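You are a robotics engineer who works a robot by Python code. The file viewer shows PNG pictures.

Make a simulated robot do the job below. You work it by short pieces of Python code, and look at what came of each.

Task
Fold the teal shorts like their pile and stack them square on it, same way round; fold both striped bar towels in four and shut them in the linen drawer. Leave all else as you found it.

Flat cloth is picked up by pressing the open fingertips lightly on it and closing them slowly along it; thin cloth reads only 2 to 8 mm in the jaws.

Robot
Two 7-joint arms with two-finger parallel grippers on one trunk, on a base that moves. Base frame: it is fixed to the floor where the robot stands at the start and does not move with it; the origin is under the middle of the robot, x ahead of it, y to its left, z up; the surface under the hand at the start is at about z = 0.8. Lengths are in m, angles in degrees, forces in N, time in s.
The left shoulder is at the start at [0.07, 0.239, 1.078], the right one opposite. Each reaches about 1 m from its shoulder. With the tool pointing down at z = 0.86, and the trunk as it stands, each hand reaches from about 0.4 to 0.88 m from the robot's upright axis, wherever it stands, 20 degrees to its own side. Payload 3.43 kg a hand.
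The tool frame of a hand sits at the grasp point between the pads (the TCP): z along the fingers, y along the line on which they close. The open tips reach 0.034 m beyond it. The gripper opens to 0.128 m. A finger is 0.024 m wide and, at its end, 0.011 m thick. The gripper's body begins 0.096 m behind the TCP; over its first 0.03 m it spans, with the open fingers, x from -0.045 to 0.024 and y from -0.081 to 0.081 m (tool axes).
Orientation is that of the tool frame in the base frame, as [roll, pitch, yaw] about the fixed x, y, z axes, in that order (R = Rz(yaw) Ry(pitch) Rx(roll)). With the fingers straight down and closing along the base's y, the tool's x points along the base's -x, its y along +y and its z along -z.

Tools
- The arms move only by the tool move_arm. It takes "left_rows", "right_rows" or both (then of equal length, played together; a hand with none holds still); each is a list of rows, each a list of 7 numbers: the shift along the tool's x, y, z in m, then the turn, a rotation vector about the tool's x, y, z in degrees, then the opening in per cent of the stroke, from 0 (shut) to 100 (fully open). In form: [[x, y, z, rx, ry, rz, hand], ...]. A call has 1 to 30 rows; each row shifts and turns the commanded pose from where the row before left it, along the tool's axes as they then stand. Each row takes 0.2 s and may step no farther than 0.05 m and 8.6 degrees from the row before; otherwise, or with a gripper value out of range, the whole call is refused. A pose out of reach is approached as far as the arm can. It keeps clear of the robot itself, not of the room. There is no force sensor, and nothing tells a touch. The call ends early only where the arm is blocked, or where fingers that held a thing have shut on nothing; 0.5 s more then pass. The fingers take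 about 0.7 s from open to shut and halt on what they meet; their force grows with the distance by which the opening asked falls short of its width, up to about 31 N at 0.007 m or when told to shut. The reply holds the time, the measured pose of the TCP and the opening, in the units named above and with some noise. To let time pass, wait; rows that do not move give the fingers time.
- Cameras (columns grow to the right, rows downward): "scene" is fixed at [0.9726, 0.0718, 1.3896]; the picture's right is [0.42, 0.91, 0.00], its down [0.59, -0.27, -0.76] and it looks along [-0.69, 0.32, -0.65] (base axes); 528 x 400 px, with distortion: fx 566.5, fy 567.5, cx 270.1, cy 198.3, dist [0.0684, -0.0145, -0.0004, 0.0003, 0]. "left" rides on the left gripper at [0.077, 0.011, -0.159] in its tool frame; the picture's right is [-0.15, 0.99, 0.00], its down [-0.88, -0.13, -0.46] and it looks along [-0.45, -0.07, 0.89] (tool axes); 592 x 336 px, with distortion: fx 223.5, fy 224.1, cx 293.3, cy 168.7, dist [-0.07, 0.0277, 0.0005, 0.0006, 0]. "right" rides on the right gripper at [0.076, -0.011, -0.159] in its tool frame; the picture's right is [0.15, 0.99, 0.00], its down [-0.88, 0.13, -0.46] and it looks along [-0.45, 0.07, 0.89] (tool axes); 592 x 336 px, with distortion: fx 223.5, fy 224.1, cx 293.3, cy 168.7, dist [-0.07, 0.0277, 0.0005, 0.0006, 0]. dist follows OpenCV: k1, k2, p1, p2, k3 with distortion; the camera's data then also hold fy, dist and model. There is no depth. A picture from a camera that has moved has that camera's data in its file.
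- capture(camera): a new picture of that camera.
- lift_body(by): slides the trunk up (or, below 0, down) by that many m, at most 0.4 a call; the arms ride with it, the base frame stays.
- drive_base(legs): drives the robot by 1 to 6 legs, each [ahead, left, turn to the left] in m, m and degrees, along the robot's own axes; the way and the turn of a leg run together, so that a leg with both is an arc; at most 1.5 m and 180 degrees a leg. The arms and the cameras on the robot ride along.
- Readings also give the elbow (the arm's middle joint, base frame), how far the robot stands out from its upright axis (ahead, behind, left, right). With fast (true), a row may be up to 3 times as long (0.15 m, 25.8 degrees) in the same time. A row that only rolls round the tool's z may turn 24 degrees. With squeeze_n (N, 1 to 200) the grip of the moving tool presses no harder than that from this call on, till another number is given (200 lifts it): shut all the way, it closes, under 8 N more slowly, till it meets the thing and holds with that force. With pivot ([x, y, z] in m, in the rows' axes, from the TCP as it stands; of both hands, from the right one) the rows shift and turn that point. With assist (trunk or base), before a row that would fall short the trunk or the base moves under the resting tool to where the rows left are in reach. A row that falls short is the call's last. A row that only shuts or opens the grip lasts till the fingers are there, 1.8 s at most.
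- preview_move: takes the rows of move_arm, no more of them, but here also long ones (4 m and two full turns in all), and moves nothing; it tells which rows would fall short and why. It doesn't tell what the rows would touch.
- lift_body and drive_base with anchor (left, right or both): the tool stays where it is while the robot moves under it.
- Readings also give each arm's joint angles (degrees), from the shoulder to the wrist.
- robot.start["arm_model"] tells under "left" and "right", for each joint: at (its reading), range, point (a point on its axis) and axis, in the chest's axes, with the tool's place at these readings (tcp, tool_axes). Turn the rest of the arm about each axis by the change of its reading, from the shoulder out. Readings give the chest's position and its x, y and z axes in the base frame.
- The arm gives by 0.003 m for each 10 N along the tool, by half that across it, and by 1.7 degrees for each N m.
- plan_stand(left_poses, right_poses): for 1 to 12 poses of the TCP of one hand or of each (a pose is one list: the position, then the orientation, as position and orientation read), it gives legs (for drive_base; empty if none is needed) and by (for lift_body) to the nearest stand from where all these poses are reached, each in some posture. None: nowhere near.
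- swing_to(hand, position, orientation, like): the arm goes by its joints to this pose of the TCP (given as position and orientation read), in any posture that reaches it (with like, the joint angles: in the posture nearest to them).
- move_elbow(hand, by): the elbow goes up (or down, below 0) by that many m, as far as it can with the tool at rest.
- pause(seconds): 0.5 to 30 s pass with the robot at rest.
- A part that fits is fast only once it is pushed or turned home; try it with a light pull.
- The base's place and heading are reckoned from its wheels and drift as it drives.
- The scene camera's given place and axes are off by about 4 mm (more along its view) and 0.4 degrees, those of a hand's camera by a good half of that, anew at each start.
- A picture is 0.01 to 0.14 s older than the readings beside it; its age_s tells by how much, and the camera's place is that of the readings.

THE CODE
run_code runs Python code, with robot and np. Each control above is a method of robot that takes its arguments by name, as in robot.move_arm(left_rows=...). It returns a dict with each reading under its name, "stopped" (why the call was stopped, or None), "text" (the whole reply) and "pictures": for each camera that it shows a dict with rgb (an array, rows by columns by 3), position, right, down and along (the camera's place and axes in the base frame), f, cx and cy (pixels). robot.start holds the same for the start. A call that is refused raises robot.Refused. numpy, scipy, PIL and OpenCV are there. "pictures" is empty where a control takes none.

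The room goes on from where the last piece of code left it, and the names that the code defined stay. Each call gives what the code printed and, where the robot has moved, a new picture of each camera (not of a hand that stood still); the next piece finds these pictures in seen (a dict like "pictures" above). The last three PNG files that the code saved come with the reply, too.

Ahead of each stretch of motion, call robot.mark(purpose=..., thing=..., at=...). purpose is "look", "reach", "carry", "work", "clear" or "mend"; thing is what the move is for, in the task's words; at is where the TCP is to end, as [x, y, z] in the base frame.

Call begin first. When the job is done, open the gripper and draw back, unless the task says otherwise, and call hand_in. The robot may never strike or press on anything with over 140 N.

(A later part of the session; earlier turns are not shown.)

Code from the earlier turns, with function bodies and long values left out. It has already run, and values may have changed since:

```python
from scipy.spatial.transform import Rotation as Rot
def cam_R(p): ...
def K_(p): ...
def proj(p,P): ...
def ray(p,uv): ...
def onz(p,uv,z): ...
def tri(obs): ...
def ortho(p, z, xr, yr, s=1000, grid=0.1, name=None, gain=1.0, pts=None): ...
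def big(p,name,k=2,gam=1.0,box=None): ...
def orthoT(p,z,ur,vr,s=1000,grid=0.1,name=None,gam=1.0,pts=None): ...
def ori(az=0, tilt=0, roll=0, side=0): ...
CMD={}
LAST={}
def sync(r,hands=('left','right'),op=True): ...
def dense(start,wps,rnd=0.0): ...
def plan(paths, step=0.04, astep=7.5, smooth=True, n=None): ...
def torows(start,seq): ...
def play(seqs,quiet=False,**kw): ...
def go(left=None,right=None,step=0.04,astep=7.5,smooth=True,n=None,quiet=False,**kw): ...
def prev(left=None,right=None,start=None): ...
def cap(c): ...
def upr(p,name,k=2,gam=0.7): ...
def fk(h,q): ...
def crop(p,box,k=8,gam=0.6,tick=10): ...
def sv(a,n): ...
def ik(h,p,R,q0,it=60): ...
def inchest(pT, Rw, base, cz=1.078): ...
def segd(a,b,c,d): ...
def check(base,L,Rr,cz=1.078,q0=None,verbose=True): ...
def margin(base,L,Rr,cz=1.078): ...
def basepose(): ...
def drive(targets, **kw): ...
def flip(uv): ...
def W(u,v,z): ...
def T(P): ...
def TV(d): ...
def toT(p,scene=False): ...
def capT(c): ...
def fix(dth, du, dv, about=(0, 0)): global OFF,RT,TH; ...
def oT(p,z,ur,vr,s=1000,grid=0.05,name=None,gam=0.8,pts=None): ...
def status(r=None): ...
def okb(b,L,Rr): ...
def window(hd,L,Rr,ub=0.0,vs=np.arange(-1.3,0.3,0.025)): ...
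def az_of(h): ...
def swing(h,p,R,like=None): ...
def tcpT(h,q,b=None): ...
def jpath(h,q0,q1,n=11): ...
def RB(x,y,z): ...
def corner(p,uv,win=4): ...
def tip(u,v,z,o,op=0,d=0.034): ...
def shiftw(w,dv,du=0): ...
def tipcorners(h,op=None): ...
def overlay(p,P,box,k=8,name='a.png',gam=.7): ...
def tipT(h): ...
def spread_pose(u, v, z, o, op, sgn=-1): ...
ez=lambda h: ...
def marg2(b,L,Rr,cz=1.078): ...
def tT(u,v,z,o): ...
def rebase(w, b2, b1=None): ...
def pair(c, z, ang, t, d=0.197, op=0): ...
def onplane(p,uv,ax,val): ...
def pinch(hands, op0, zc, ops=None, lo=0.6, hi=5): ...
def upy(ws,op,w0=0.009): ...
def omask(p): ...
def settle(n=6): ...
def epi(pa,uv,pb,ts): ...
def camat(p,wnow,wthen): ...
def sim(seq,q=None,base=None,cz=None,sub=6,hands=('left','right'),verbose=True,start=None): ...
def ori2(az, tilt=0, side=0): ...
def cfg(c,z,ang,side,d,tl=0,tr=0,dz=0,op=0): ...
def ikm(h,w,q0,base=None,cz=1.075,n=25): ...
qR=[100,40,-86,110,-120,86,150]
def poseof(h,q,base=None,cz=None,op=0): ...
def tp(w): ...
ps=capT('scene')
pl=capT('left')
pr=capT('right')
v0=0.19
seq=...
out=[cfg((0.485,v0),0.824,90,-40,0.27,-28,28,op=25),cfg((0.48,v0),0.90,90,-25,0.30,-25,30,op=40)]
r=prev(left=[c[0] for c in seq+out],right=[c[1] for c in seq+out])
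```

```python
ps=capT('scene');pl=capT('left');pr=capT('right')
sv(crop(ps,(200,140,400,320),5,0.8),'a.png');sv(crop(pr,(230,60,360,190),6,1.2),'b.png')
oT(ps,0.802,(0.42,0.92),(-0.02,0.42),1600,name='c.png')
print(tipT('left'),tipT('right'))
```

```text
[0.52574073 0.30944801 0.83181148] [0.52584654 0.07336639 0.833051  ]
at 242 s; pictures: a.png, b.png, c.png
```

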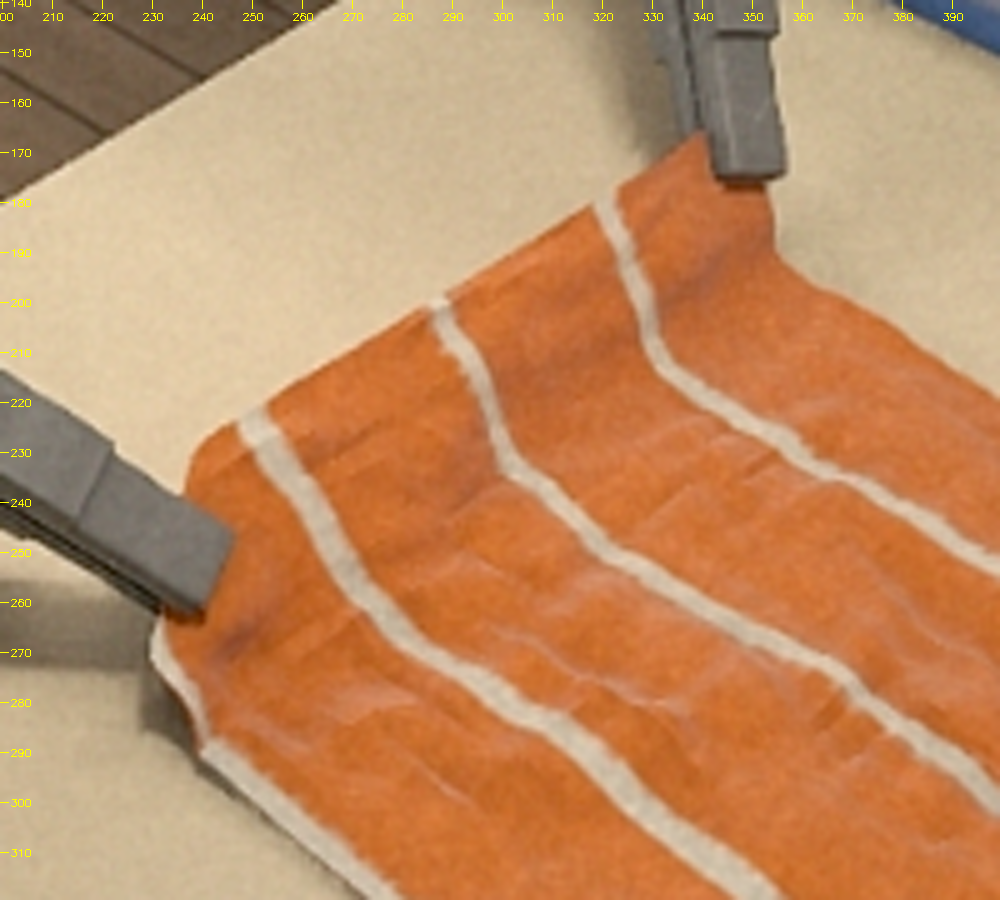

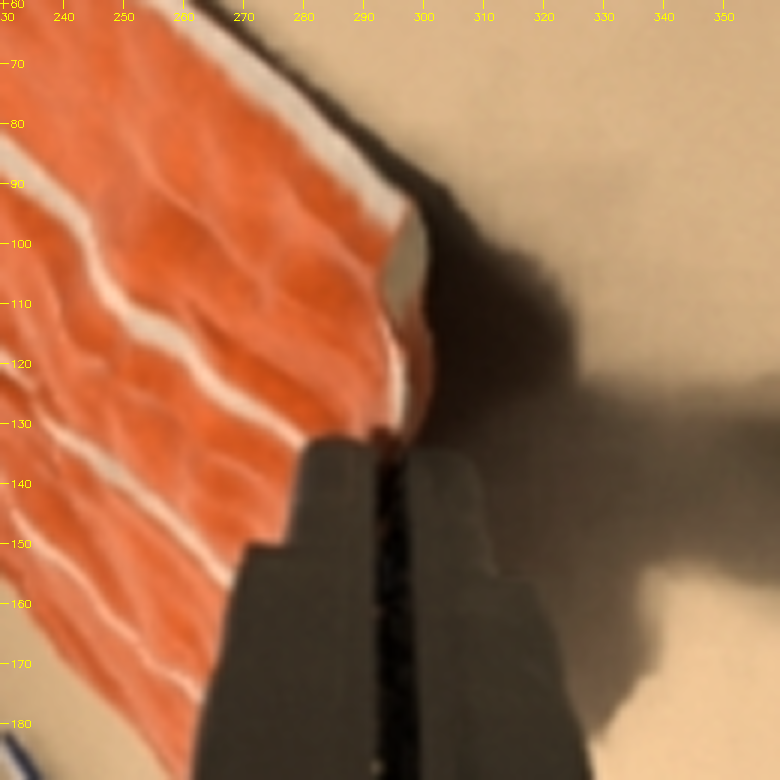

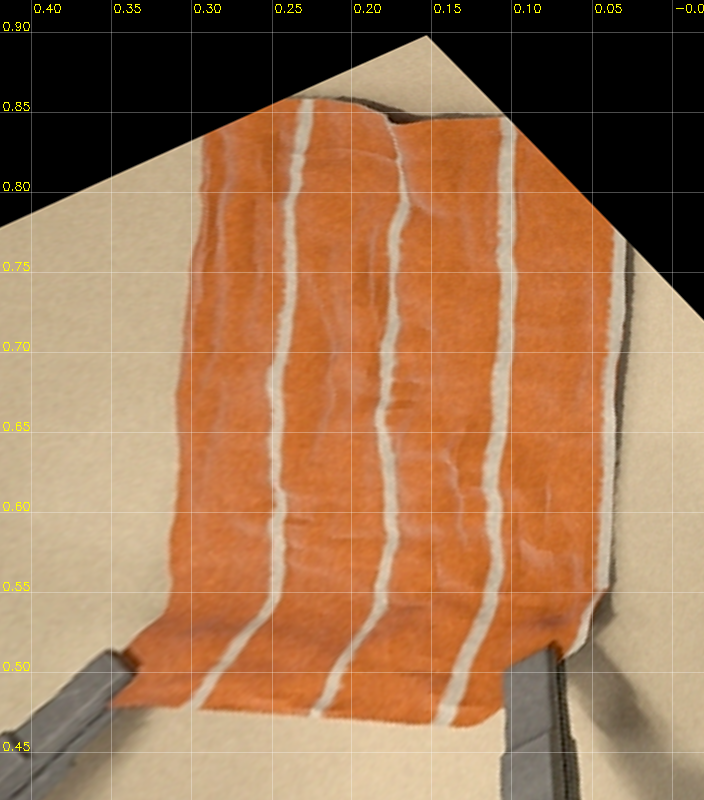

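```python
robot.mark(purpose='mend',thing='right elbow, away from the table edge',at=list(map(float,CMD['right'][0])))
r=robot.move_elbow(hand='right',by=0.06);LAST.update({k:v for k,v in r.items() if k!='pictures'});print(r['stopped']);status(r)
L0=tipT('left');R0=tipT('right')
wl=[tip(*(L0+[-0.004,0.002,0]),ori2(90,-28,-44),14),tip(*(L0+[-0.022,0.012,0.006]),ori2(90,-28,-42),26),tip(*(L0+[-0.03,0.03,0.07]),ori2(92,-25,-28),40)]
wr=[tip(*(R0+[-0.004,0,0.002]),ori2(92,28,-43),16),tip(*(R0+[-0.022,-0.008,0.010]),ori2(98,28,-38),28),tip(*(R0+[-0.03,-0.03,0.08]),ori2(115,25,-20),40)]
r=prev(left=wl,right=wr);sim(list(zip(wl,wr)))
```

```text
None
left T [0.505  0.3254 0.8535] err mm [ 0.3 -0.   0.3] deg 0.0 open 0.002 J [84, 57, -95, 128, 47, -42, 160] elb [0.19 0.73 1.04]
right T [0.5046 0.0576 0.8546] err mm [-0.2  0.2  0.2] deg 0.1 open 0.0027 J [58, 46, -64, 136, -144, 73, 166] elb [ 0.31 -0.38  0.92]
t 242.6 stopped None base [-0.085  0.115  5.3  ] chest z 1.0756
every row is in reach
l e0.000 q[83, 58, -95, 127, 48, -41, 160] w[0.47, 0.28, -0.07] r e0.000 q[59, 47, -64, 134, -139, 71, 164] w[0.43, -0.22, -0.07] 
l e0.000 q[85, 60, -96, 129, 53, -42, 158] w[0.45, 0.29, -0.06] r e0.000 q[62, 50, -63, 133, -126, 67, 157] w[0.44, -0.24, -0.04] 
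l e0.000 q[99, 58, -95, 124, 83, -55, 150] w[0.49, 0.29, 0.04] r e0.000 q[77, 48, -62, 116, -86, 79, 133] w[0.53, -0.26, 0.07]
at 243 s; pictures: scene
```

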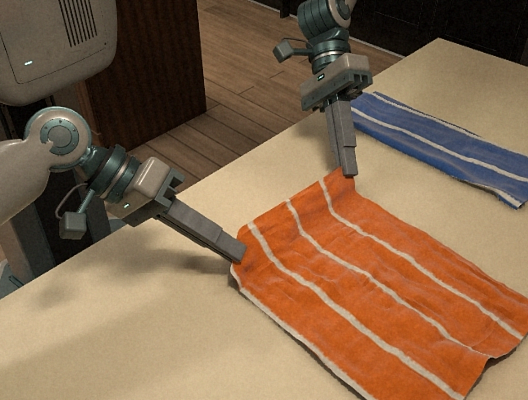

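```python
robot.mark(purpose='clear',thing='orange bar towel',at=wr[-1][0].tolist())
s={'left':[(wl[0][0],wl[0][1],8),wl[0],(wl[0][0],wl[0][1],22)],'right':[(wr[0][0],wr[0][1],9),wr[0],(wr[0][0],wr[0][1],24)]}
keep={h:CMD[h] for h in CMD}
for h in s: CMD[h]=list(s[h][-1])
s2=plan({'left':wl[1:],'right':wr[1:]},step=0.025)
CMD.update(keep)
play({h:s[h]+s2[h] for h in s})
ps=capT('scene');pl=capT('left');pr=capT('right')
sv(crop(ps,(200,140,400,320),5,0.8),'a.png');big(pr,'b.png',2)
oT(ps,0.802,(0.42,0.92),(-0.02,0.42),1600,name='c.png')
```

```text
left T [0.4807 0.3528 0.9285] err mm [-0.1 -0.5 -0.5] deg 0.2 open 0.0523 J [100, 58, -95, 125, 83, -55, 151] elb [0.18 0.73 1.12]
right T [0.4925 0.0249 0.9415] err mm [ 0.1 -1.  -0.5] deg 0.1 open 0.0495 J [76, 48, -59, 117, -86, 81, 133] elb [ 0.34 -0.38  1.02]
t 245.8 stopped None base [-0.085  0.115  5.3  ] chest z 1.0759
at 246 s; pictures: scene, right, left, a.png, b.png, c.png
```

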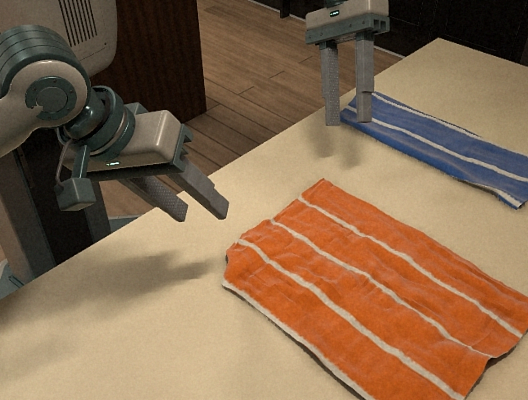

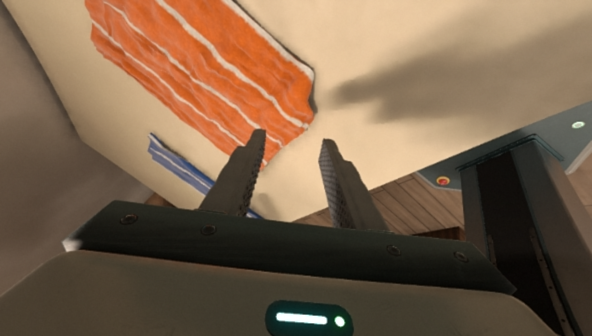

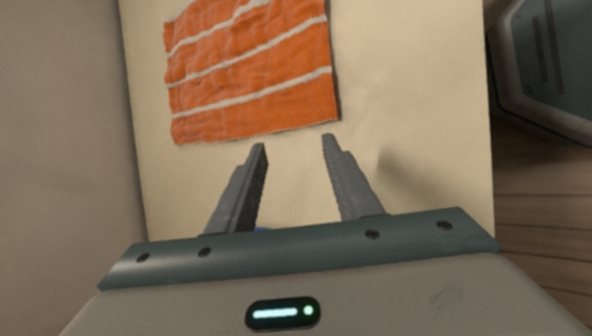

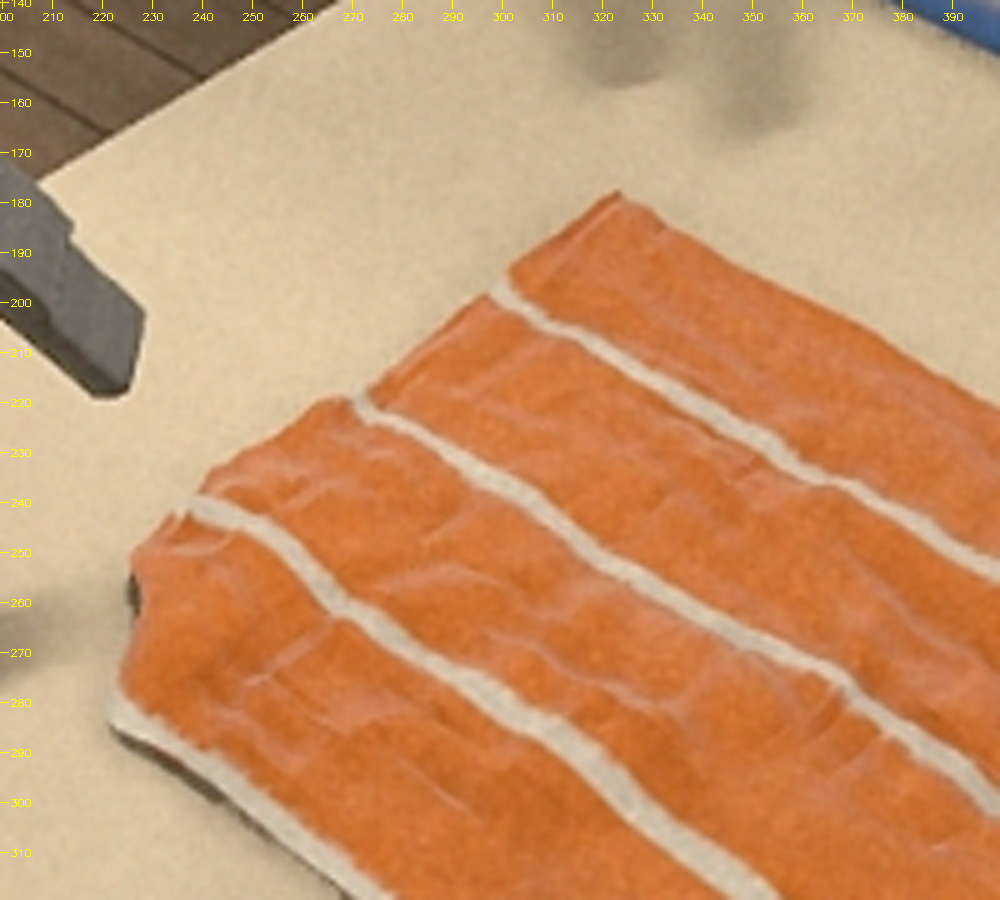

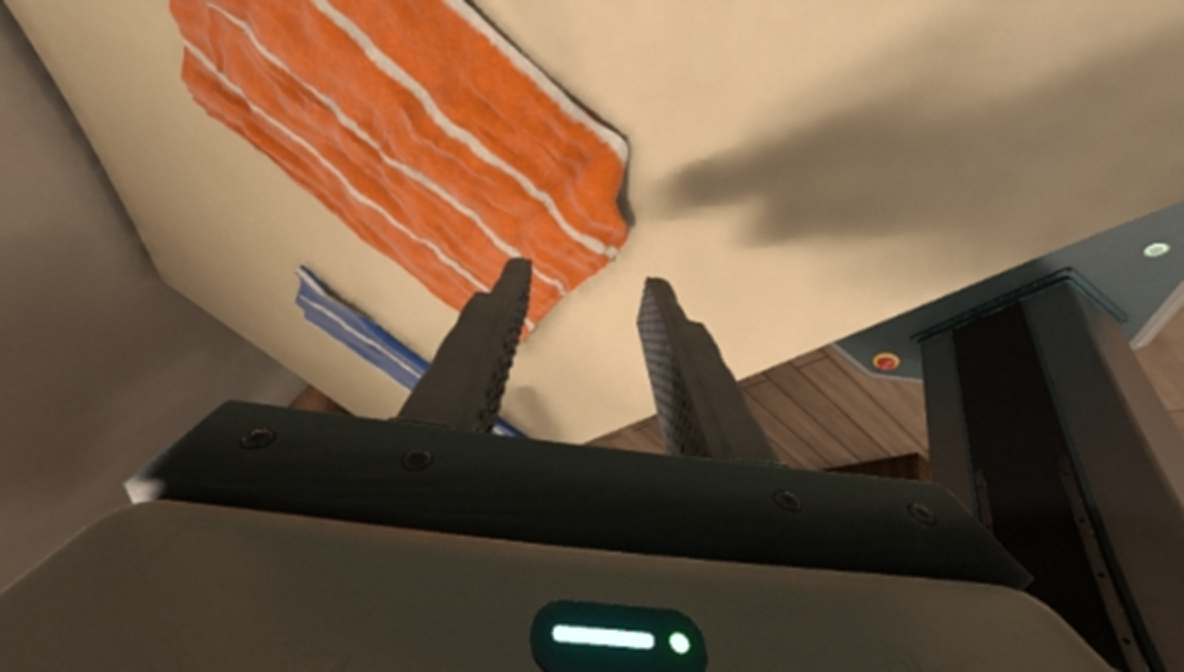

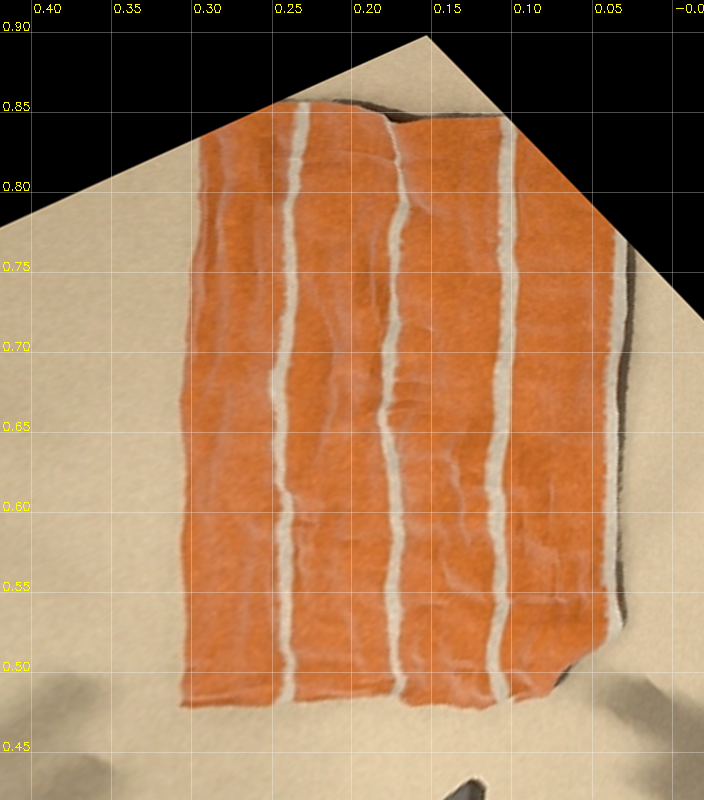

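```python
a=oT(pl,0.803,(0.42,0.92),(-0.02,0.42),1600,name='a.png');oT(pr,0.803,(0.42,0.92),(-0.02,0.42),1600,name='b.png')
def toTab(pts,base,cz=1.075):
    Rb=Rot.from_euler('z',base[2],degrees=True).as_matrix();return (np.atleast_2d(pts)+[0.0036,0.0025,0])@Rb.T+[base[0],base[1],cz]
def both(w,base,qs,cz=1.075):
    o={h:ikm(h,x,qs[h],base,cz) for h,x in zip(('left','right'),w)}
    S={}
    for (h,a),x in zip(o.items(),w):
        P=toTab(a[3],base,cz);S[h]=[(P[1],P[3]),(P[3],P[5]),(P[5],T(x[0]))]
    d=min(segd(*a,*b) for a in S['left'] for b in S['right'])
    return [round(o[h][2]) for h in o],round(d,2),[round(S[h][0][1][2],2) for h in S]
qs={'left':[100,30,-90,90,90,-85,70],'right':[100,40,-100,70,-80,85,30]}
for base in[(0.0,0.0,30),(0.05,-0.05,35),(0.05,-0.1,40),(0.0,-0.05,40),(0.08,-0.05,45),(0.05,0.05,30)]:
    s=f'{base} pinch {both(cfg((0.67,0.169),0.80,180,0,0.23),base,qs)}'
    for ang,c in[(130,(0.55,0.25)),(145,(0.52,0.28))]:
        s+=f' end{ang} {both(cfg(c,0.82,ang,-54,0.23),base,{"left":[60,30,-60,120,30,-90,130],"right":qR})}'
    print(s)
```

```text
(0.0, 0.0, 30) pinch ([-1, 32], np.float64(0.23), [np.float64(0.8), np.float64(1.11)]) end130 ([-1, 4], np.float64(0.23), [np.float64(0.85), np.float64(0.85)]) end145 ([4, 13], np.float64(0.23), [np.float64(0.69), np.float64(0.87)])
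(0.05, -0.05, 35) pinch ([-1, 34], np.float64(0.23), [np.float64(0.77), np.float64(1.11)]) end130 ([-1, 0], np.float64(0.23), [np.float64(0.86), np.float64(0.89)]) end145 ([6, 6], np.float64(0.23), [np.float64(0.68), np.float64(0.85)])
(0.05, -0.1, 40) pinch ([-1, 33], np.float64(0.23), [np.float64(1.29), np.float64(1.11)]) end130 ([6, 0], np.float64(0.23), [np.float64(0.71), np.float64(0.9)]) end145 ([-1, 5], np.float64(0.23), [np.float64(0.84), np.float64(0.86)])
(0.0, -0.05, 40) pinch ([-1, 32], np.float64(0.22), [np.float64(1.24), np.float64(1.11)]) end130 ([9, 1], np.float64(0.23), [np.float64(0.71), np.float64(0.85)]) end145 ([7, 10], np.float64(0.23), [np.float64(0.7), np.float64(0.86)])
(0.08, -0.05, 45) pinch ([-1, 34], np.float64(0.23), [np.float64(1.29), np.float64(1.12)]) end130 ([-1, -1], np.float64(0.22), [np.float64(0.87), np.float64(0.9)]) end145 ([6, -1], np.float64(0.23), [np.float64(0.69), np.float64(0.8)])
(0.05, 0.05, 30) pinch ([-1, 34], np.float64(0.23), [np.float64(0.74), np.float64(1.12)]) end130 ([5, -1], np.float64(0.23), [np.float64(0.68), np.float64(0.78)]) end145 ([2, 1], np.float64(0.23), [np.float64(0.69), np.float64(0.84)])
at 246 s; pictures: a.png, b.png
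```

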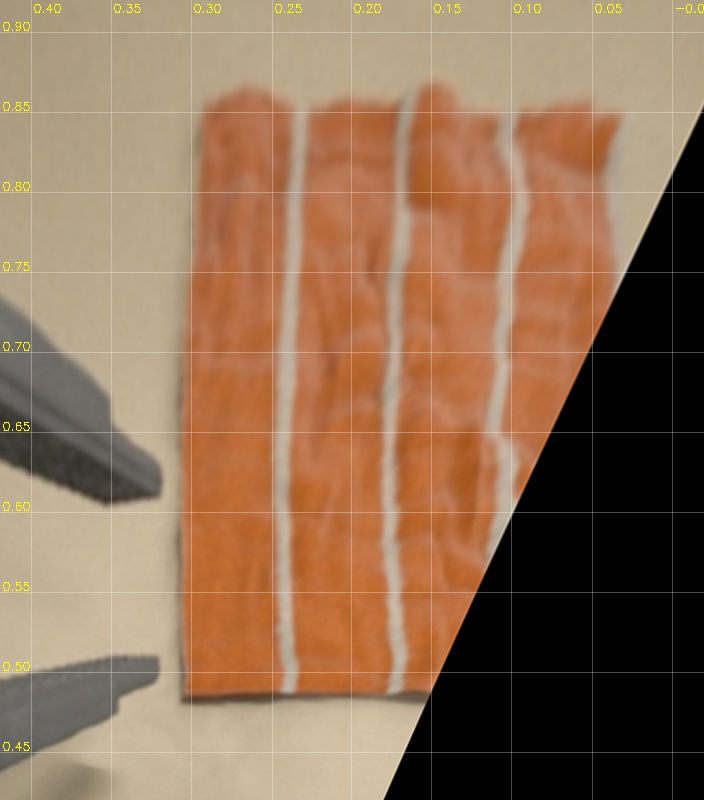

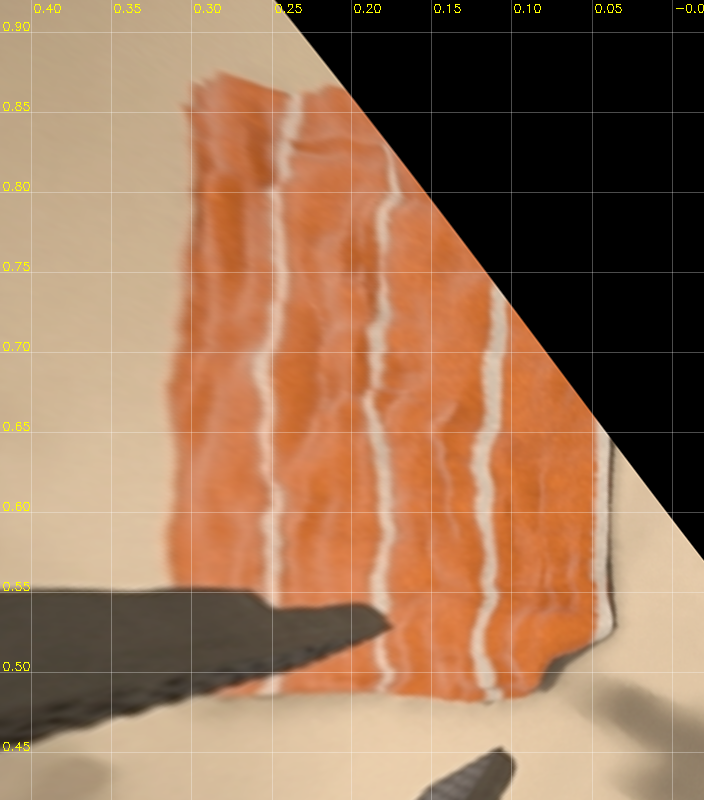

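```python
base=tuple(basepose())
qs={'left':[80,40,-80,110,50,-70,140],'right':[90,40,-80,100,-110,80,140]}
print('pinch',both(cfg((0.668,0.17),0.80,90,0,0.195),base,qs))
for ang in(90,100,110):
    for c in[(0.60,0.17),(0.66,0.17),(0.66,0.23),(0.72,0.2)]:
        print(ang,c,[both(cfg(c,0.82,ang,-52,0.195),base,qs,cz) for cz in(1.075,1.14)])
qs2={'left':[80,40,-80,110,50,-70,-40],'right':[90,40,-80,100,-110,80,-40]}
def cfg2(c,z,ang,side,d,op=0):
    e=np.array([np.cos(np.radians(ang)),np.sin(np.radians(ang))]);o=ori2(ang+180,0,-side)
    return tip(*(np.array(c)+e*d/2),z,o,op),tip(*(np.array(c)-e*d/2),z,o,op)
print('turned',both(cfg2((0.668,0.17),0.80,90,0,0.195),base,qs2),[both(cfg2(c,0.82,90,-52,0.195),base,qs2) for c in[(0.60,0.17),(0.66,0.17)]])
```

```text
pinch ([30, 31], np.float64(0.19), [np.float64(1.09), np.float64(1.1)])
90 (0.6, 0.17) [([19, 0], np.float64(0.19), [np.float64(0.82), np.float64(0.89)]), ([26, -1], np.float64(0.2), [np.float64(0.83), np.float64(0.95)])]
90 (0.66, 0.17) [([26, 3], np.float64(0.19), [np.float64(0.84), np.float64(0.91)]), ([33, 0], np.float64(0.2), [np.float64(0.86), np.float64(0.97)])]
90 (0.66, 0.23) [([31, 2], np.float64(0.19), [np.float64(0.85), np.float64(0.91)]), ([34, -1], np.float64(0.2), [np.float64(0.87), np.float64(0.97)])]
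90 (0.72, 0.2) [([33, 5], np.float64(0.19), [np.float64(0.87), np.float64(0.93)]), ([35, 0], np.float64(0.19), [np.float64(0.89), np.float64(0.97)])]
100 (0.6, 0.17) [([8, 4], np.float64(0.19), [np.float64(0.77), np.float64(0.89)]), ([17, 0], np.float64(0.19), [np.float64(0.79), np.float64(0.97)])]
100 (0.66, 0.17) [([15, 7], np.float64(0.19), [np.float64(0.8), np.float64(0.91)]), ([23, 1], np.float64(0.19), [np.float64(0.82), np.float64(0.95)])]
100 (0.66, 0.23) [([19, 6], np.float64(0.19), [np.float64(0.82), np.float64(0.92)]), ([26, 1], np.float64(0.19), [np.float64(0.83), np.float64(0.96)])]
100 (0.72, 0.2) [([25, 10], np.float64(0.19), [np.float64(0.83), np.float64(0.94)]), ([31, 4], np.float64(0.19), [np.float64(0.86), np.float64(0.97)])]
110 (0.6, 0.17) [([0, 10], np.float64(0.2), [np.float64(0.88), np.float64(0.9)]), ([15, 3], np.float64(0.19), [np.float64(0.76), np.float64(0.92)])]
110 (0.66, 0.17) [([10, 14], np.float64(0.19), [np.float64(0.76), np.float64(0.92)]), ([18, 7], np.float64(0.19), [np.float64(0.8), np.float64(0.94)])]
110 (0.66, 0.23) [([10, 12], np.float64(0.19), [np.float64(0.77), np.float64(0.93)]), ([19, 6], np.float64(0.19), [np.float64(0.8), np.float64(0.96)])]
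110 (0.72, 0.2) [([16, 17], np.float64(0.19), [np.float64(0.8), np.float64(0.95)]), ([24, 11], np.float64(0.19), [np.float64(0.83), np.float64(0.98)])]
turned ([29, 31], np.float64(0.2), [np.float64(1.09), np.float64(1.1)]) [([24, 18], np.float64(0.2), [np.float64(1.0), np.float64(1.12)]), ([35, 18], np.float64(0.2), [np.float64(0.99), np.float64(1.1)])]
at 246 s; pictures: none, as the robot has not moved
```

```python
c=(0.668,0.170);o90=ori(270)
wl=[tip(0.56,0.33,0.94,ori(165),44),tip(0.64,0.30,0.92,ori(235),47),tip(0.668,0.2675,0.865,o90,47)]
wr=[tip(0.56,0.02,0.94,ori(175),44),tip(0.64,0.04,0.92,ori(240),47),tip(0.668,0.0725,0.865,o90,47)]
lay=[cfg2(c,0.80,90,0,0.195),cfg2((0.70,0.17),1.015,90,0,0.195),cfg2((0.79,0.17),1.01,90,-15,0.195),cfg2((0.78,0.17),0.98,90,-20,0.195),cfg2((0.59,0.17),0.82,90,-55,0.195),cfg2((0.56,0.17),0.825,90,-55,0.195)]
r=prev(left=wl+[x[0] for x in lay],right=wr+[x[1] for x in lay]);sim(list(zip(wl,wr))+lay)
if 'every row' in r['text']:
    robot.mark(purpose='reach',thing='orange bar towel, centre line',at=wl[-1][0].tolist())
    go(left=wl,right=wr,step=0.04,astep=14,fast=True)
    ps=capT('scene');pl=capT('left');pr=capT('right')
    oT(pl,0.803,(0.42,0.92),(-0.02,0.42),1600,name='a.png');oT(pr,0.803,(0.42,0.92),(-0.02,0.42),1600,name='b.png')
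```

```text
left hand would fall short: row 1, 2, 3, 4, 5, 6, 7, 8, 9 (row 1: joint 6, 7 at its end (1 is at the shoulder); short by 0.058 m and 54.0 degrees; another posture of the arm reaches the last pose; with assist the robot looks for a place from which the rows are in reach)
l e0.124 q[101, -7, -84, 2, 86, -115, 169] w[0.81, 0.13, 0.15] r e0.000 q[91, 29, -71, 91, -88, 110, 73] w[0.63, -0.16, 0.13] 
l e0.326 q[98, 1, 87, 2, -80, -105, 172] w[0.82, 0.26, 0.11] r e0.000 q[92, 21, -74, 71, -94, 106, -5] w[0.71, -0.14, 0.11] 
l e0.478 q[76, 7, 133, 2, -75, -62, 172] w[0.8, 0.34, -0.19] r e0.000 q[89, 16, -77, 62, -97, 101, -39] w[0.74, -0.11, 0.06] 
l e0.475 q[70, 7, 140, 2, -75, -56, 172] w[0.78, 0.33, -0.26] r e0.000 q[84, 16, -79, 63, -99, 96, -39] w[0.74, -0.11, -0.01] 
l e0.504 q[100, 6, 108, 2, -87, -92, 172] w[0.82, 0.33, 0.13] r e0.000 q[102, 6, -76, 36, -95, 109, -54] w[0.77, -0.12, 0.21] 
l e0.499 q[111, -17, 146, 19, 36, 80, 91] w[0.79, 0.08, 0.19] r e0.000 q[103, 1, -79, 23, -102, 93, -63] w[0.79, -0.12, 0.19] 
l e0.014 q[116, -22, 147, 37, 41, 66, 84] w[0.78, 0.08, 0.16] r e0.000 q[99, 11, -80, 49, -105, 90, -48] w[0.76, -0.12, 0.16] 
l e0.150 q[115, -23, 147, 120, 143, 76, -40] w[0.5, 0.29, -0.11] r e0.000 q[82, 29, -98, 125, -157, 96, 12] w[0.44, -0.09, -0.1] 
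l e0.151 q[116, -23, 147, 127, 143, 82, -44] w[0.45, 0.3, -0.11] r e0.000 q[81, 29, -98, 130, -156, 102, 14] w[0.41, -0.08, -0.1]
at 246 s; pictures: scene
```

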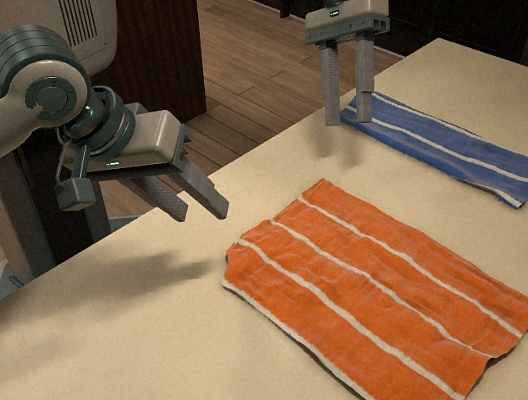

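```python
wl=[tip(0.56,0.33,0.94,ori(20),44),tip(0.64,0.30,0.92,ori(-55),47),tip(0.668,0.2675,0.865,o90,47)]
r=prev(left=wl+[x[0] for x in lay],right=wr+[x[1] for x in lay]);sim(list(zip(wl,wr))+lay)
if 'every row' in r['text']:
    robot.mark(purpose='reach',thing='orange bar towel, centre line',at=wl[-1][0].tolist())
    go(left=wl,right=wr,step=0.04,astep=14,fast=True)
    ps=capT('scene');pl=capT('left');pr=capT('right')
    oT(pl,0.803,(0.42,0.92),(-0.02,0.42),1600,name='a.png');oT(pr,0.803,(0.42,0.92),(-0.02,0.42),1600,name='b.png')
```

```text
left hand would fall short: row 5, 6 (row 5: the arm is stretched; short by 0.005 m and 0.0 degrees; another posture of the arm reaches the last pose; with assist the robot looks for a place from which the rows are in reach)
l e0.000 q[107, 28, -98, 85, 105, -92, 70] w[0.66, 0.15, 0.13] r e0.000 q[91, 29, -71, 91, -88, 110, 73] w[0.63, -0.16, 0.13] 
l e0.000 q[101, 17, -94, 63, 100, -94, -15] w[0.74, 0.11, 0.11] r e0.000 q[92, 21, -74, 71, -94, 106, -5] w[0.71, -0.14, 0.11] 
l e0.000 q[96, 11, -94, 54, 97, -91, -53] w[0.76, 0.08, 0.06] r e0.000 q[89, 16, -77, 62, -97, 101, -39] w[0.74, -0.11, 0.06] 
l e0.000 q[92, 11, -96, 55, 95, -87, -52] w[0.76, 0.08, -0.01] r e0.000 q[84, 16, -79, 63, -99, 96, -39] w[0.74, -0.11, -0.01] 
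l e0.003 q[106, -9, -93, 7, 98, -105, -79] w[0.79, 0.08, 0.21] r e0.000 q[102, 6, -76, 36, -95, 109, -54] w[0.77, -0.12, 0.21] 
l e0.022 q[105, -9, -98, 6, 99, -88, -80] w[0.79, 0.08, 0.19] r e0.000 q[103, 1, -79, 23, -102, 93, -63] w[0.79, -0.12, 0.19] 
l e0.016 q[102, -11, -100, 2, 100, -84, -82] w[0.8, 0.07, 0.16] r e0.000 q[99, 11, -80, 49, -105, 90, -48] w[0.76, -0.12, 0.16] 
l e0.296 q[86, -22, -111, 2, 84, -69, -57] w[0.77, -0.06, -0.05] r e0.000 q[82, 29, -98, 125, -157, 96, 12] w[0.44, -0.09, -0.1] 
l e0.319 q[87, -23, -90, 2, 63, -74, -57] w[0.77, -0.07, -0.04] r e0.000 q[81, 29, -98, 130, -156, 102, 14] w[0.41, -0.08, -0.1]
at 246 s; pictures: scene
```

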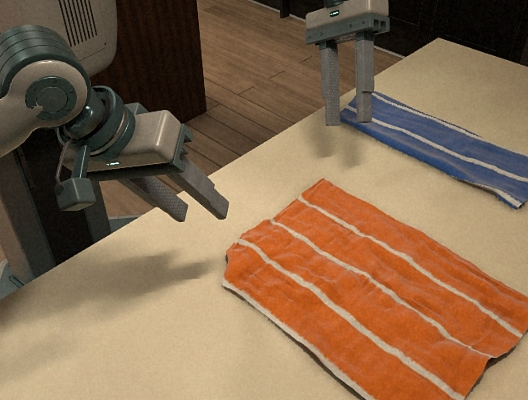

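```python
lay=[cfg2(c,0.80,90,0,0.195),cfg2((0.668,0.17),0.95,90,0,0.195),cfg2((0.68,0.17),1.015,90,-10,0.195),cfg2((0.75,0.17),1.015,90,-24,0.195),cfg2((0.745,0.17),0.98,90,-27,0.195),cfg2((0.56,0.17),0.82,90,-54,0.195),cfg2((0.535,0.17),0.825,90,-52,0.195)]
r=prev(left=wl+[x[0] for x in lay],right=wr+[x[1] for x in lay]);sim(list(zip(wl,wr))+lay)
if 'every row' in r['text']:
    robot.mark(purpose='reach',thing='orange bar towel, centre line',at=wl[-1][0].tolist())
    go(left=wl,right=wr,step=0.04,astep=14,fast=True)
    ps=capT('scene');pl=capT('left');pr=capT('right')
    oT(pl,0.803,(0.42,0.92),(-0.02,0.42),1600,name='a.png');oT(pr,0.803,(0.42,0.92),(-0.02,0.42),1600,name='b.png')
```

```text
every row is in reach
l e0.000 q[107, 28, -98, 85, 105, -92, 70] w[0.66, 0.15, 0.13] r e0.000 q[91, 29, -71, 91, -88, 110, 73] w[0.63, -0.16, 0.13] 
l e0.000 q[101, 17, -94, 63, 100, -94, -15] w[0.74, 0.11, 0.11] r e0.000 q[92, 21, -74, 71, -94, 106, -5] w[0.71, -0.14, 0.11] 
l e0.000 q[96, 11, -94, 54, 97, -91, -53] w[0.76, 0.08, 0.06] r e0.000 q[89, 16, -77, 62, -97, 101, -39] w[0.74, -0.11, 0.06] 
l e0.000 q[92, 11, -96, 55, 95, -87, -52] w[0.76, 0.08, -0.01] r e0.000 q[84, 16, -79, 63, -99, 96, -39] w[0.74, -0.11, -0.01] 
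l e0.000 q[102, 9, -92, 48, 100, -98, -55] w[0.76, 0.08, 0.14] r e0.000 q[96, 14, -75, 58, -94, 107, -41] w[0.74, -0.11, 0.14] 
l e0.000 q[107, 12, -91, 56, 97, -94, -51] w[0.73, 0.08, 0.2] r e0.000 q[100, 16, -75, 64, -97, 105, -38] w[0.71, -0.11, 0.21] 
l e0.000 q[106, 12, -92, 56, 88, -81, -51] w[0.73, 0.08, 0.19] r e0.000 q[100, 16, -77, 64, -108, 93, -40] w[0.71, -0.11, 0.19] 
l e0.000 q[104, 15, -94, 65, 84, -76, -44] w[0.71, 0.08, 0.14] r e0.000 q[97, 19, -78, 72, -111, 90, -34] w[0.7, -0.11, 0.14] 
l e0.000 q[91, 31, -110, 128, 24, -83, 15] w[0.43, 0.11, -0.1] r e0.000 q[80, 29, -96, 129, -156, 102, 12] w[0.42, -0.08, -0.1] 
l e0.000 q[92, 32, -109, 132, 28, -86, 15] w[0.42, 0.11, -0.08] r e0.000 q[80, 28, -95, 133, -153, 105, 13] w[0.4, -0.08, -0.08] 
left T [0.6682 0.2665 0.8984] err mm [ 0.2 -1.  -0.6] deg 0.2 open 0.0581 J [96, 11, -93, 56, 96, -92, -51] elb [0.38 0.45 1.12]
right T [0.6681 0.0716 0.8988] err mm [ 0.1 -0.9 -0.2] deg 0.2 open 0.0585 J [92, 17, -84, 64, -91, 97, -38] elb [ 0.43 -0.17  1.1 ]
t 249.5 stopped None base [-0.085  0.115  5.3  ] chest z 1.0758
at 249 s; pictures: scene, right, left, a.png, b.png
```

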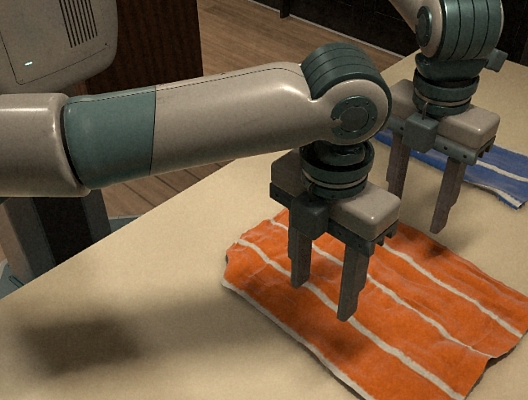

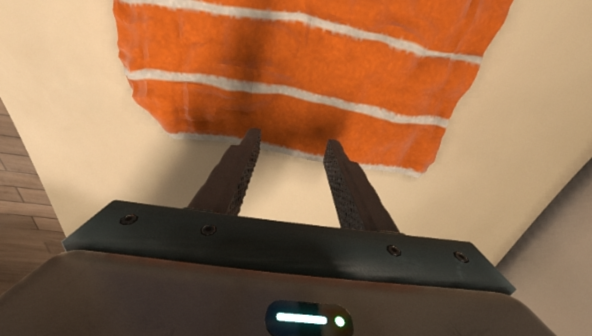

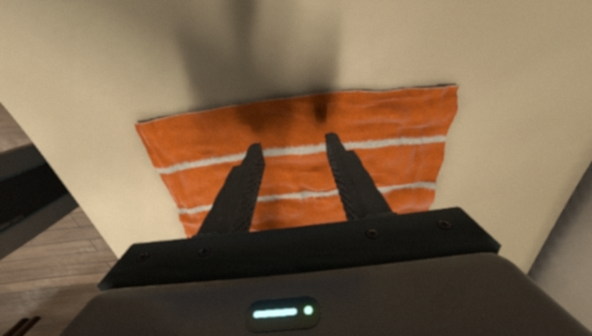

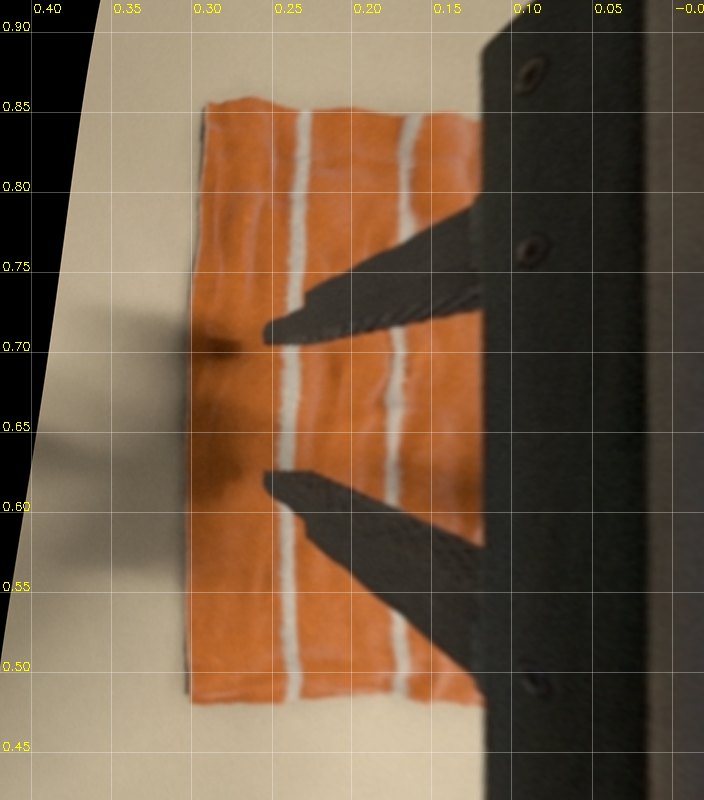

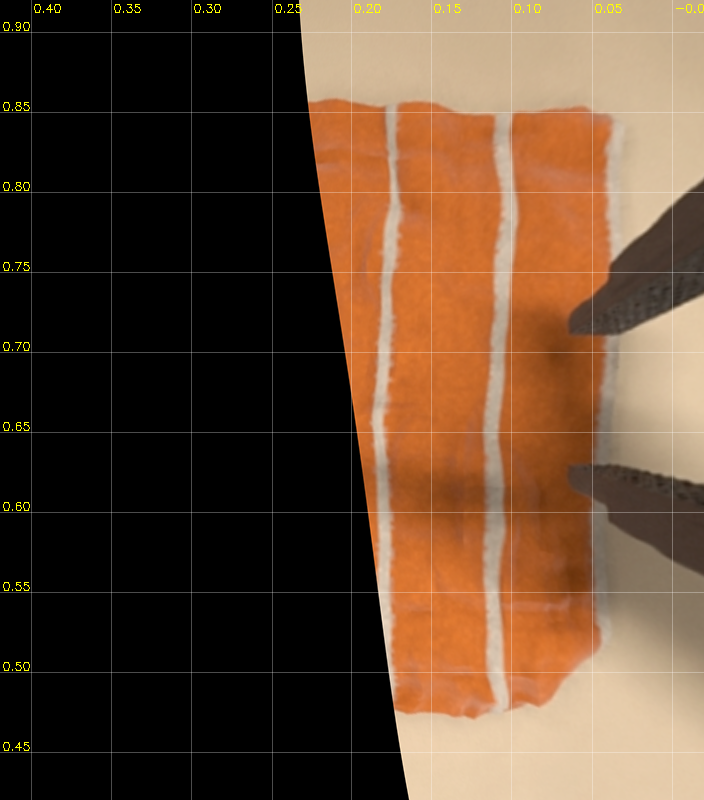

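```python
robot.mark(purpose='reach',thing='orange bar towel, pinch its centre line',at=W(0.666,0.265,0.8335).tolist())
ok=pinch({'left':(0.666,0.265,o90),'right':(0.664,0.073,o90)},47,0.8335)
print(ok)
ps=capT('scene');pl=capT('left');pr=capT('right');big(ps,'a.png',2)
```

```text
left T [0.6662 0.2638 0.8353] err mm [ 0.2 -1.2  1.8] deg 0.1 open 0.0581 J [93, 12, -96, 57, 95, -87, -50] elb [0.38 0.46 1.09]
right T [0.6646 0.072  0.8356] err mm [ 0.6 -1.   2.1] deg 0.2 open 0.0585 J [88, 18, -85, 66, -94, 93, -36] elb [ 0.43 -0.18  1.06]
t 251.0 stopped None base [-0.085  0.115  5.3  ] chest z 1.0697
left T [0.666  0.2631 0.8361] err mm [ 0.  -1.9  2.6] deg 0.3 open 0.0023 J [93, 12, -96, 57, 95, -87, -50] elb [0.38 0.45 1.09]
right T [0.6642 0.0716 0.8357] err mm [ 0.2 -1.4  2.2] deg 0.3 open 0.0023 J [88, 18, -85, 66, -94, 93, -37] elb [ 0.43 -0.18  1.06]
t 254.4 stopped None base [-0.085  0.115  5.3  ] chest z 1.0695
True
at 254 s; pictures: scene, right, left, a.png
```

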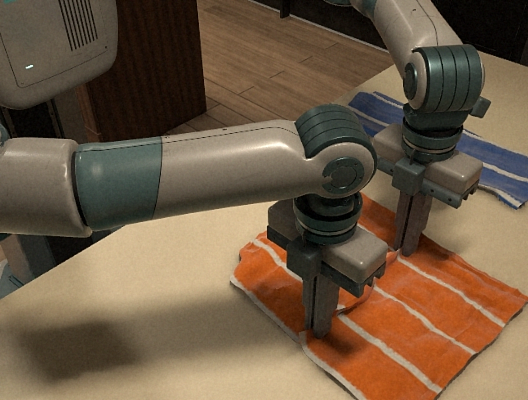

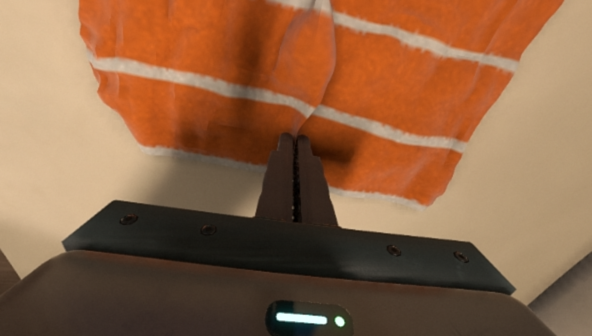

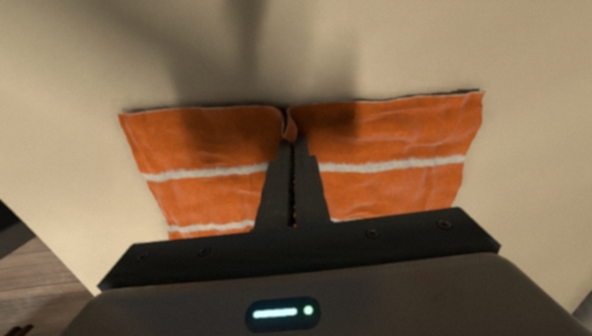

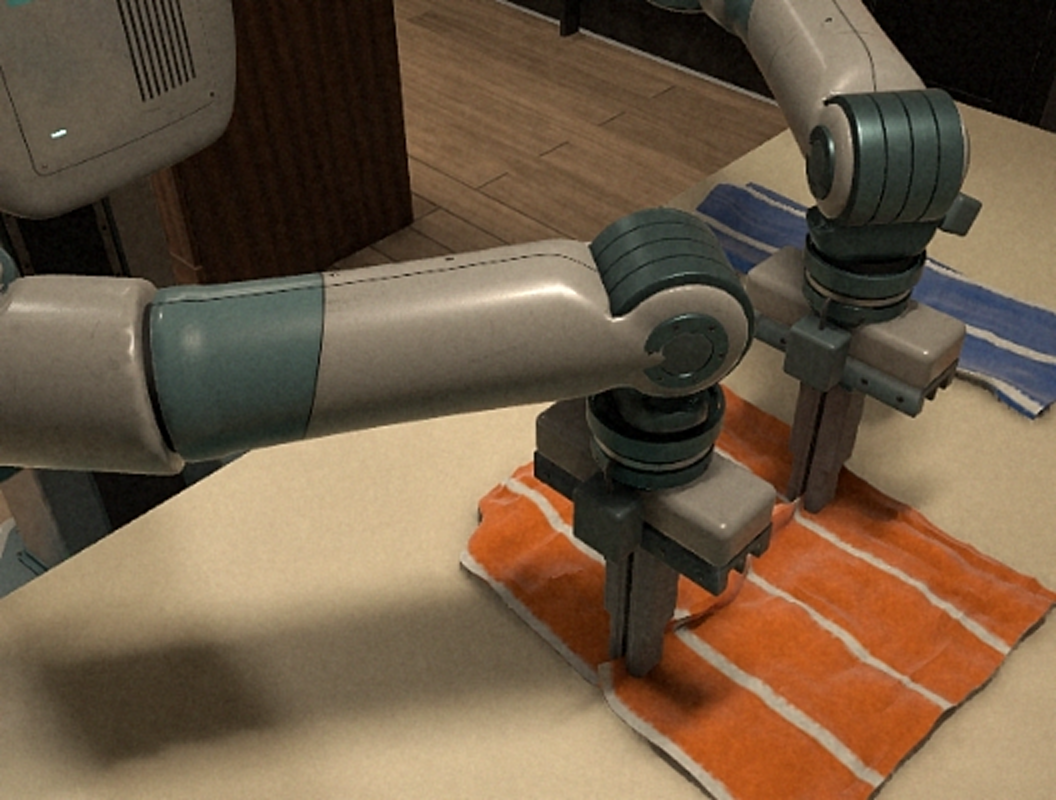

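```python
cv=0.169;dd=0.193
up=[cfg2((0.665,cv),0.86,90,0,dd),cfg2((0.667,cv),0.95,90,0,dd),cfg2((0.69,cv),1.005,90,-11,dd),cfg2((0.75,cv),1.015,90,-24,dd)]
robot.mark(purpose='work',thing='orange bar towel, first fold',at=up[-1][0][0].tolist())
go(left=[x[0] for x in up],right=[x[1] for x in up],step=0.026)
ps=capT('scene');pl=capT('left');pr=capT('right');big(ps,'a.png',2)
```

```text
left T [0.7367 0.2647 1.0459] err mm [ 0.5 -0.8 -0.2] deg 0.2 open 0.0023 J [107, 12, -93, 58, 88, -81, -49] elb [0.36 0.46 1.2 ]
right T [0.7359 0.0716 1.0463] err mm [-0.3 -0.9  0.2] deg 0.1 open 0.0023 J [103, 18, -84, 66, -102, 90, -38] elb [ 0.42 -0.18  1.18]
t 257.4 stopped None base [-0.085  0.115  5.3  ] chest z 1.0768
at 258 s; pictures: scene, right, left, a.png
```

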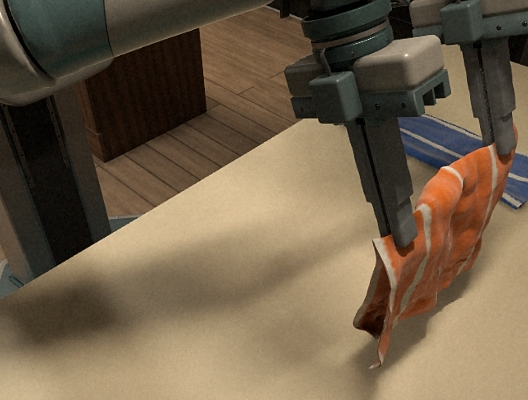

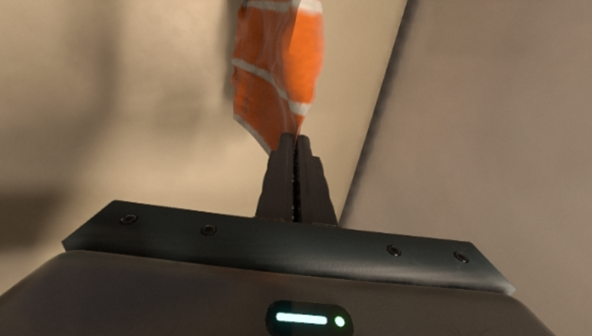

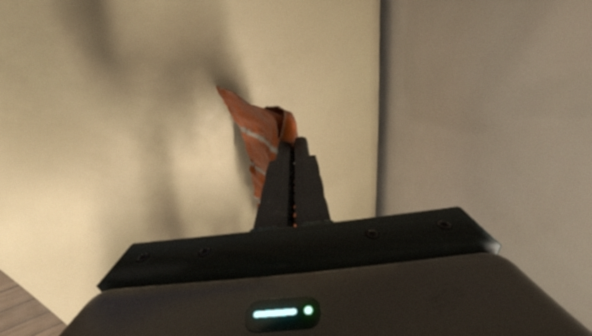

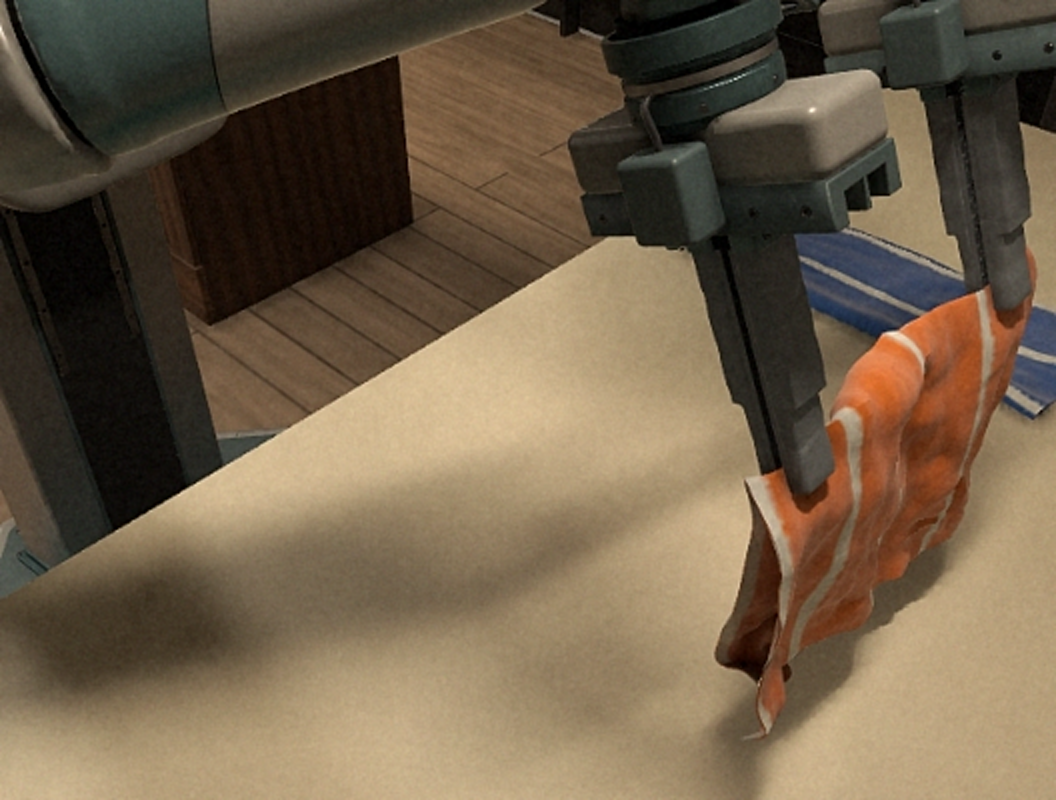

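```python
ps=capT('scene');pl=capT('left');pr=capT('right')
sv(crop(ps,(335,225,495,385),6,0.55),'a.png');sv(crop(pl,(200,70,320,210),6,0.6),'b.png')
print(tri([(ps,(358,327)),(pr,(234,119))]))
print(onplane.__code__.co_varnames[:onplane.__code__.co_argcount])
```

```text
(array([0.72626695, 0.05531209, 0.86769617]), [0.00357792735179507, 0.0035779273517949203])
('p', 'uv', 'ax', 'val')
at 260 s; pictures: a.png, b.png
```

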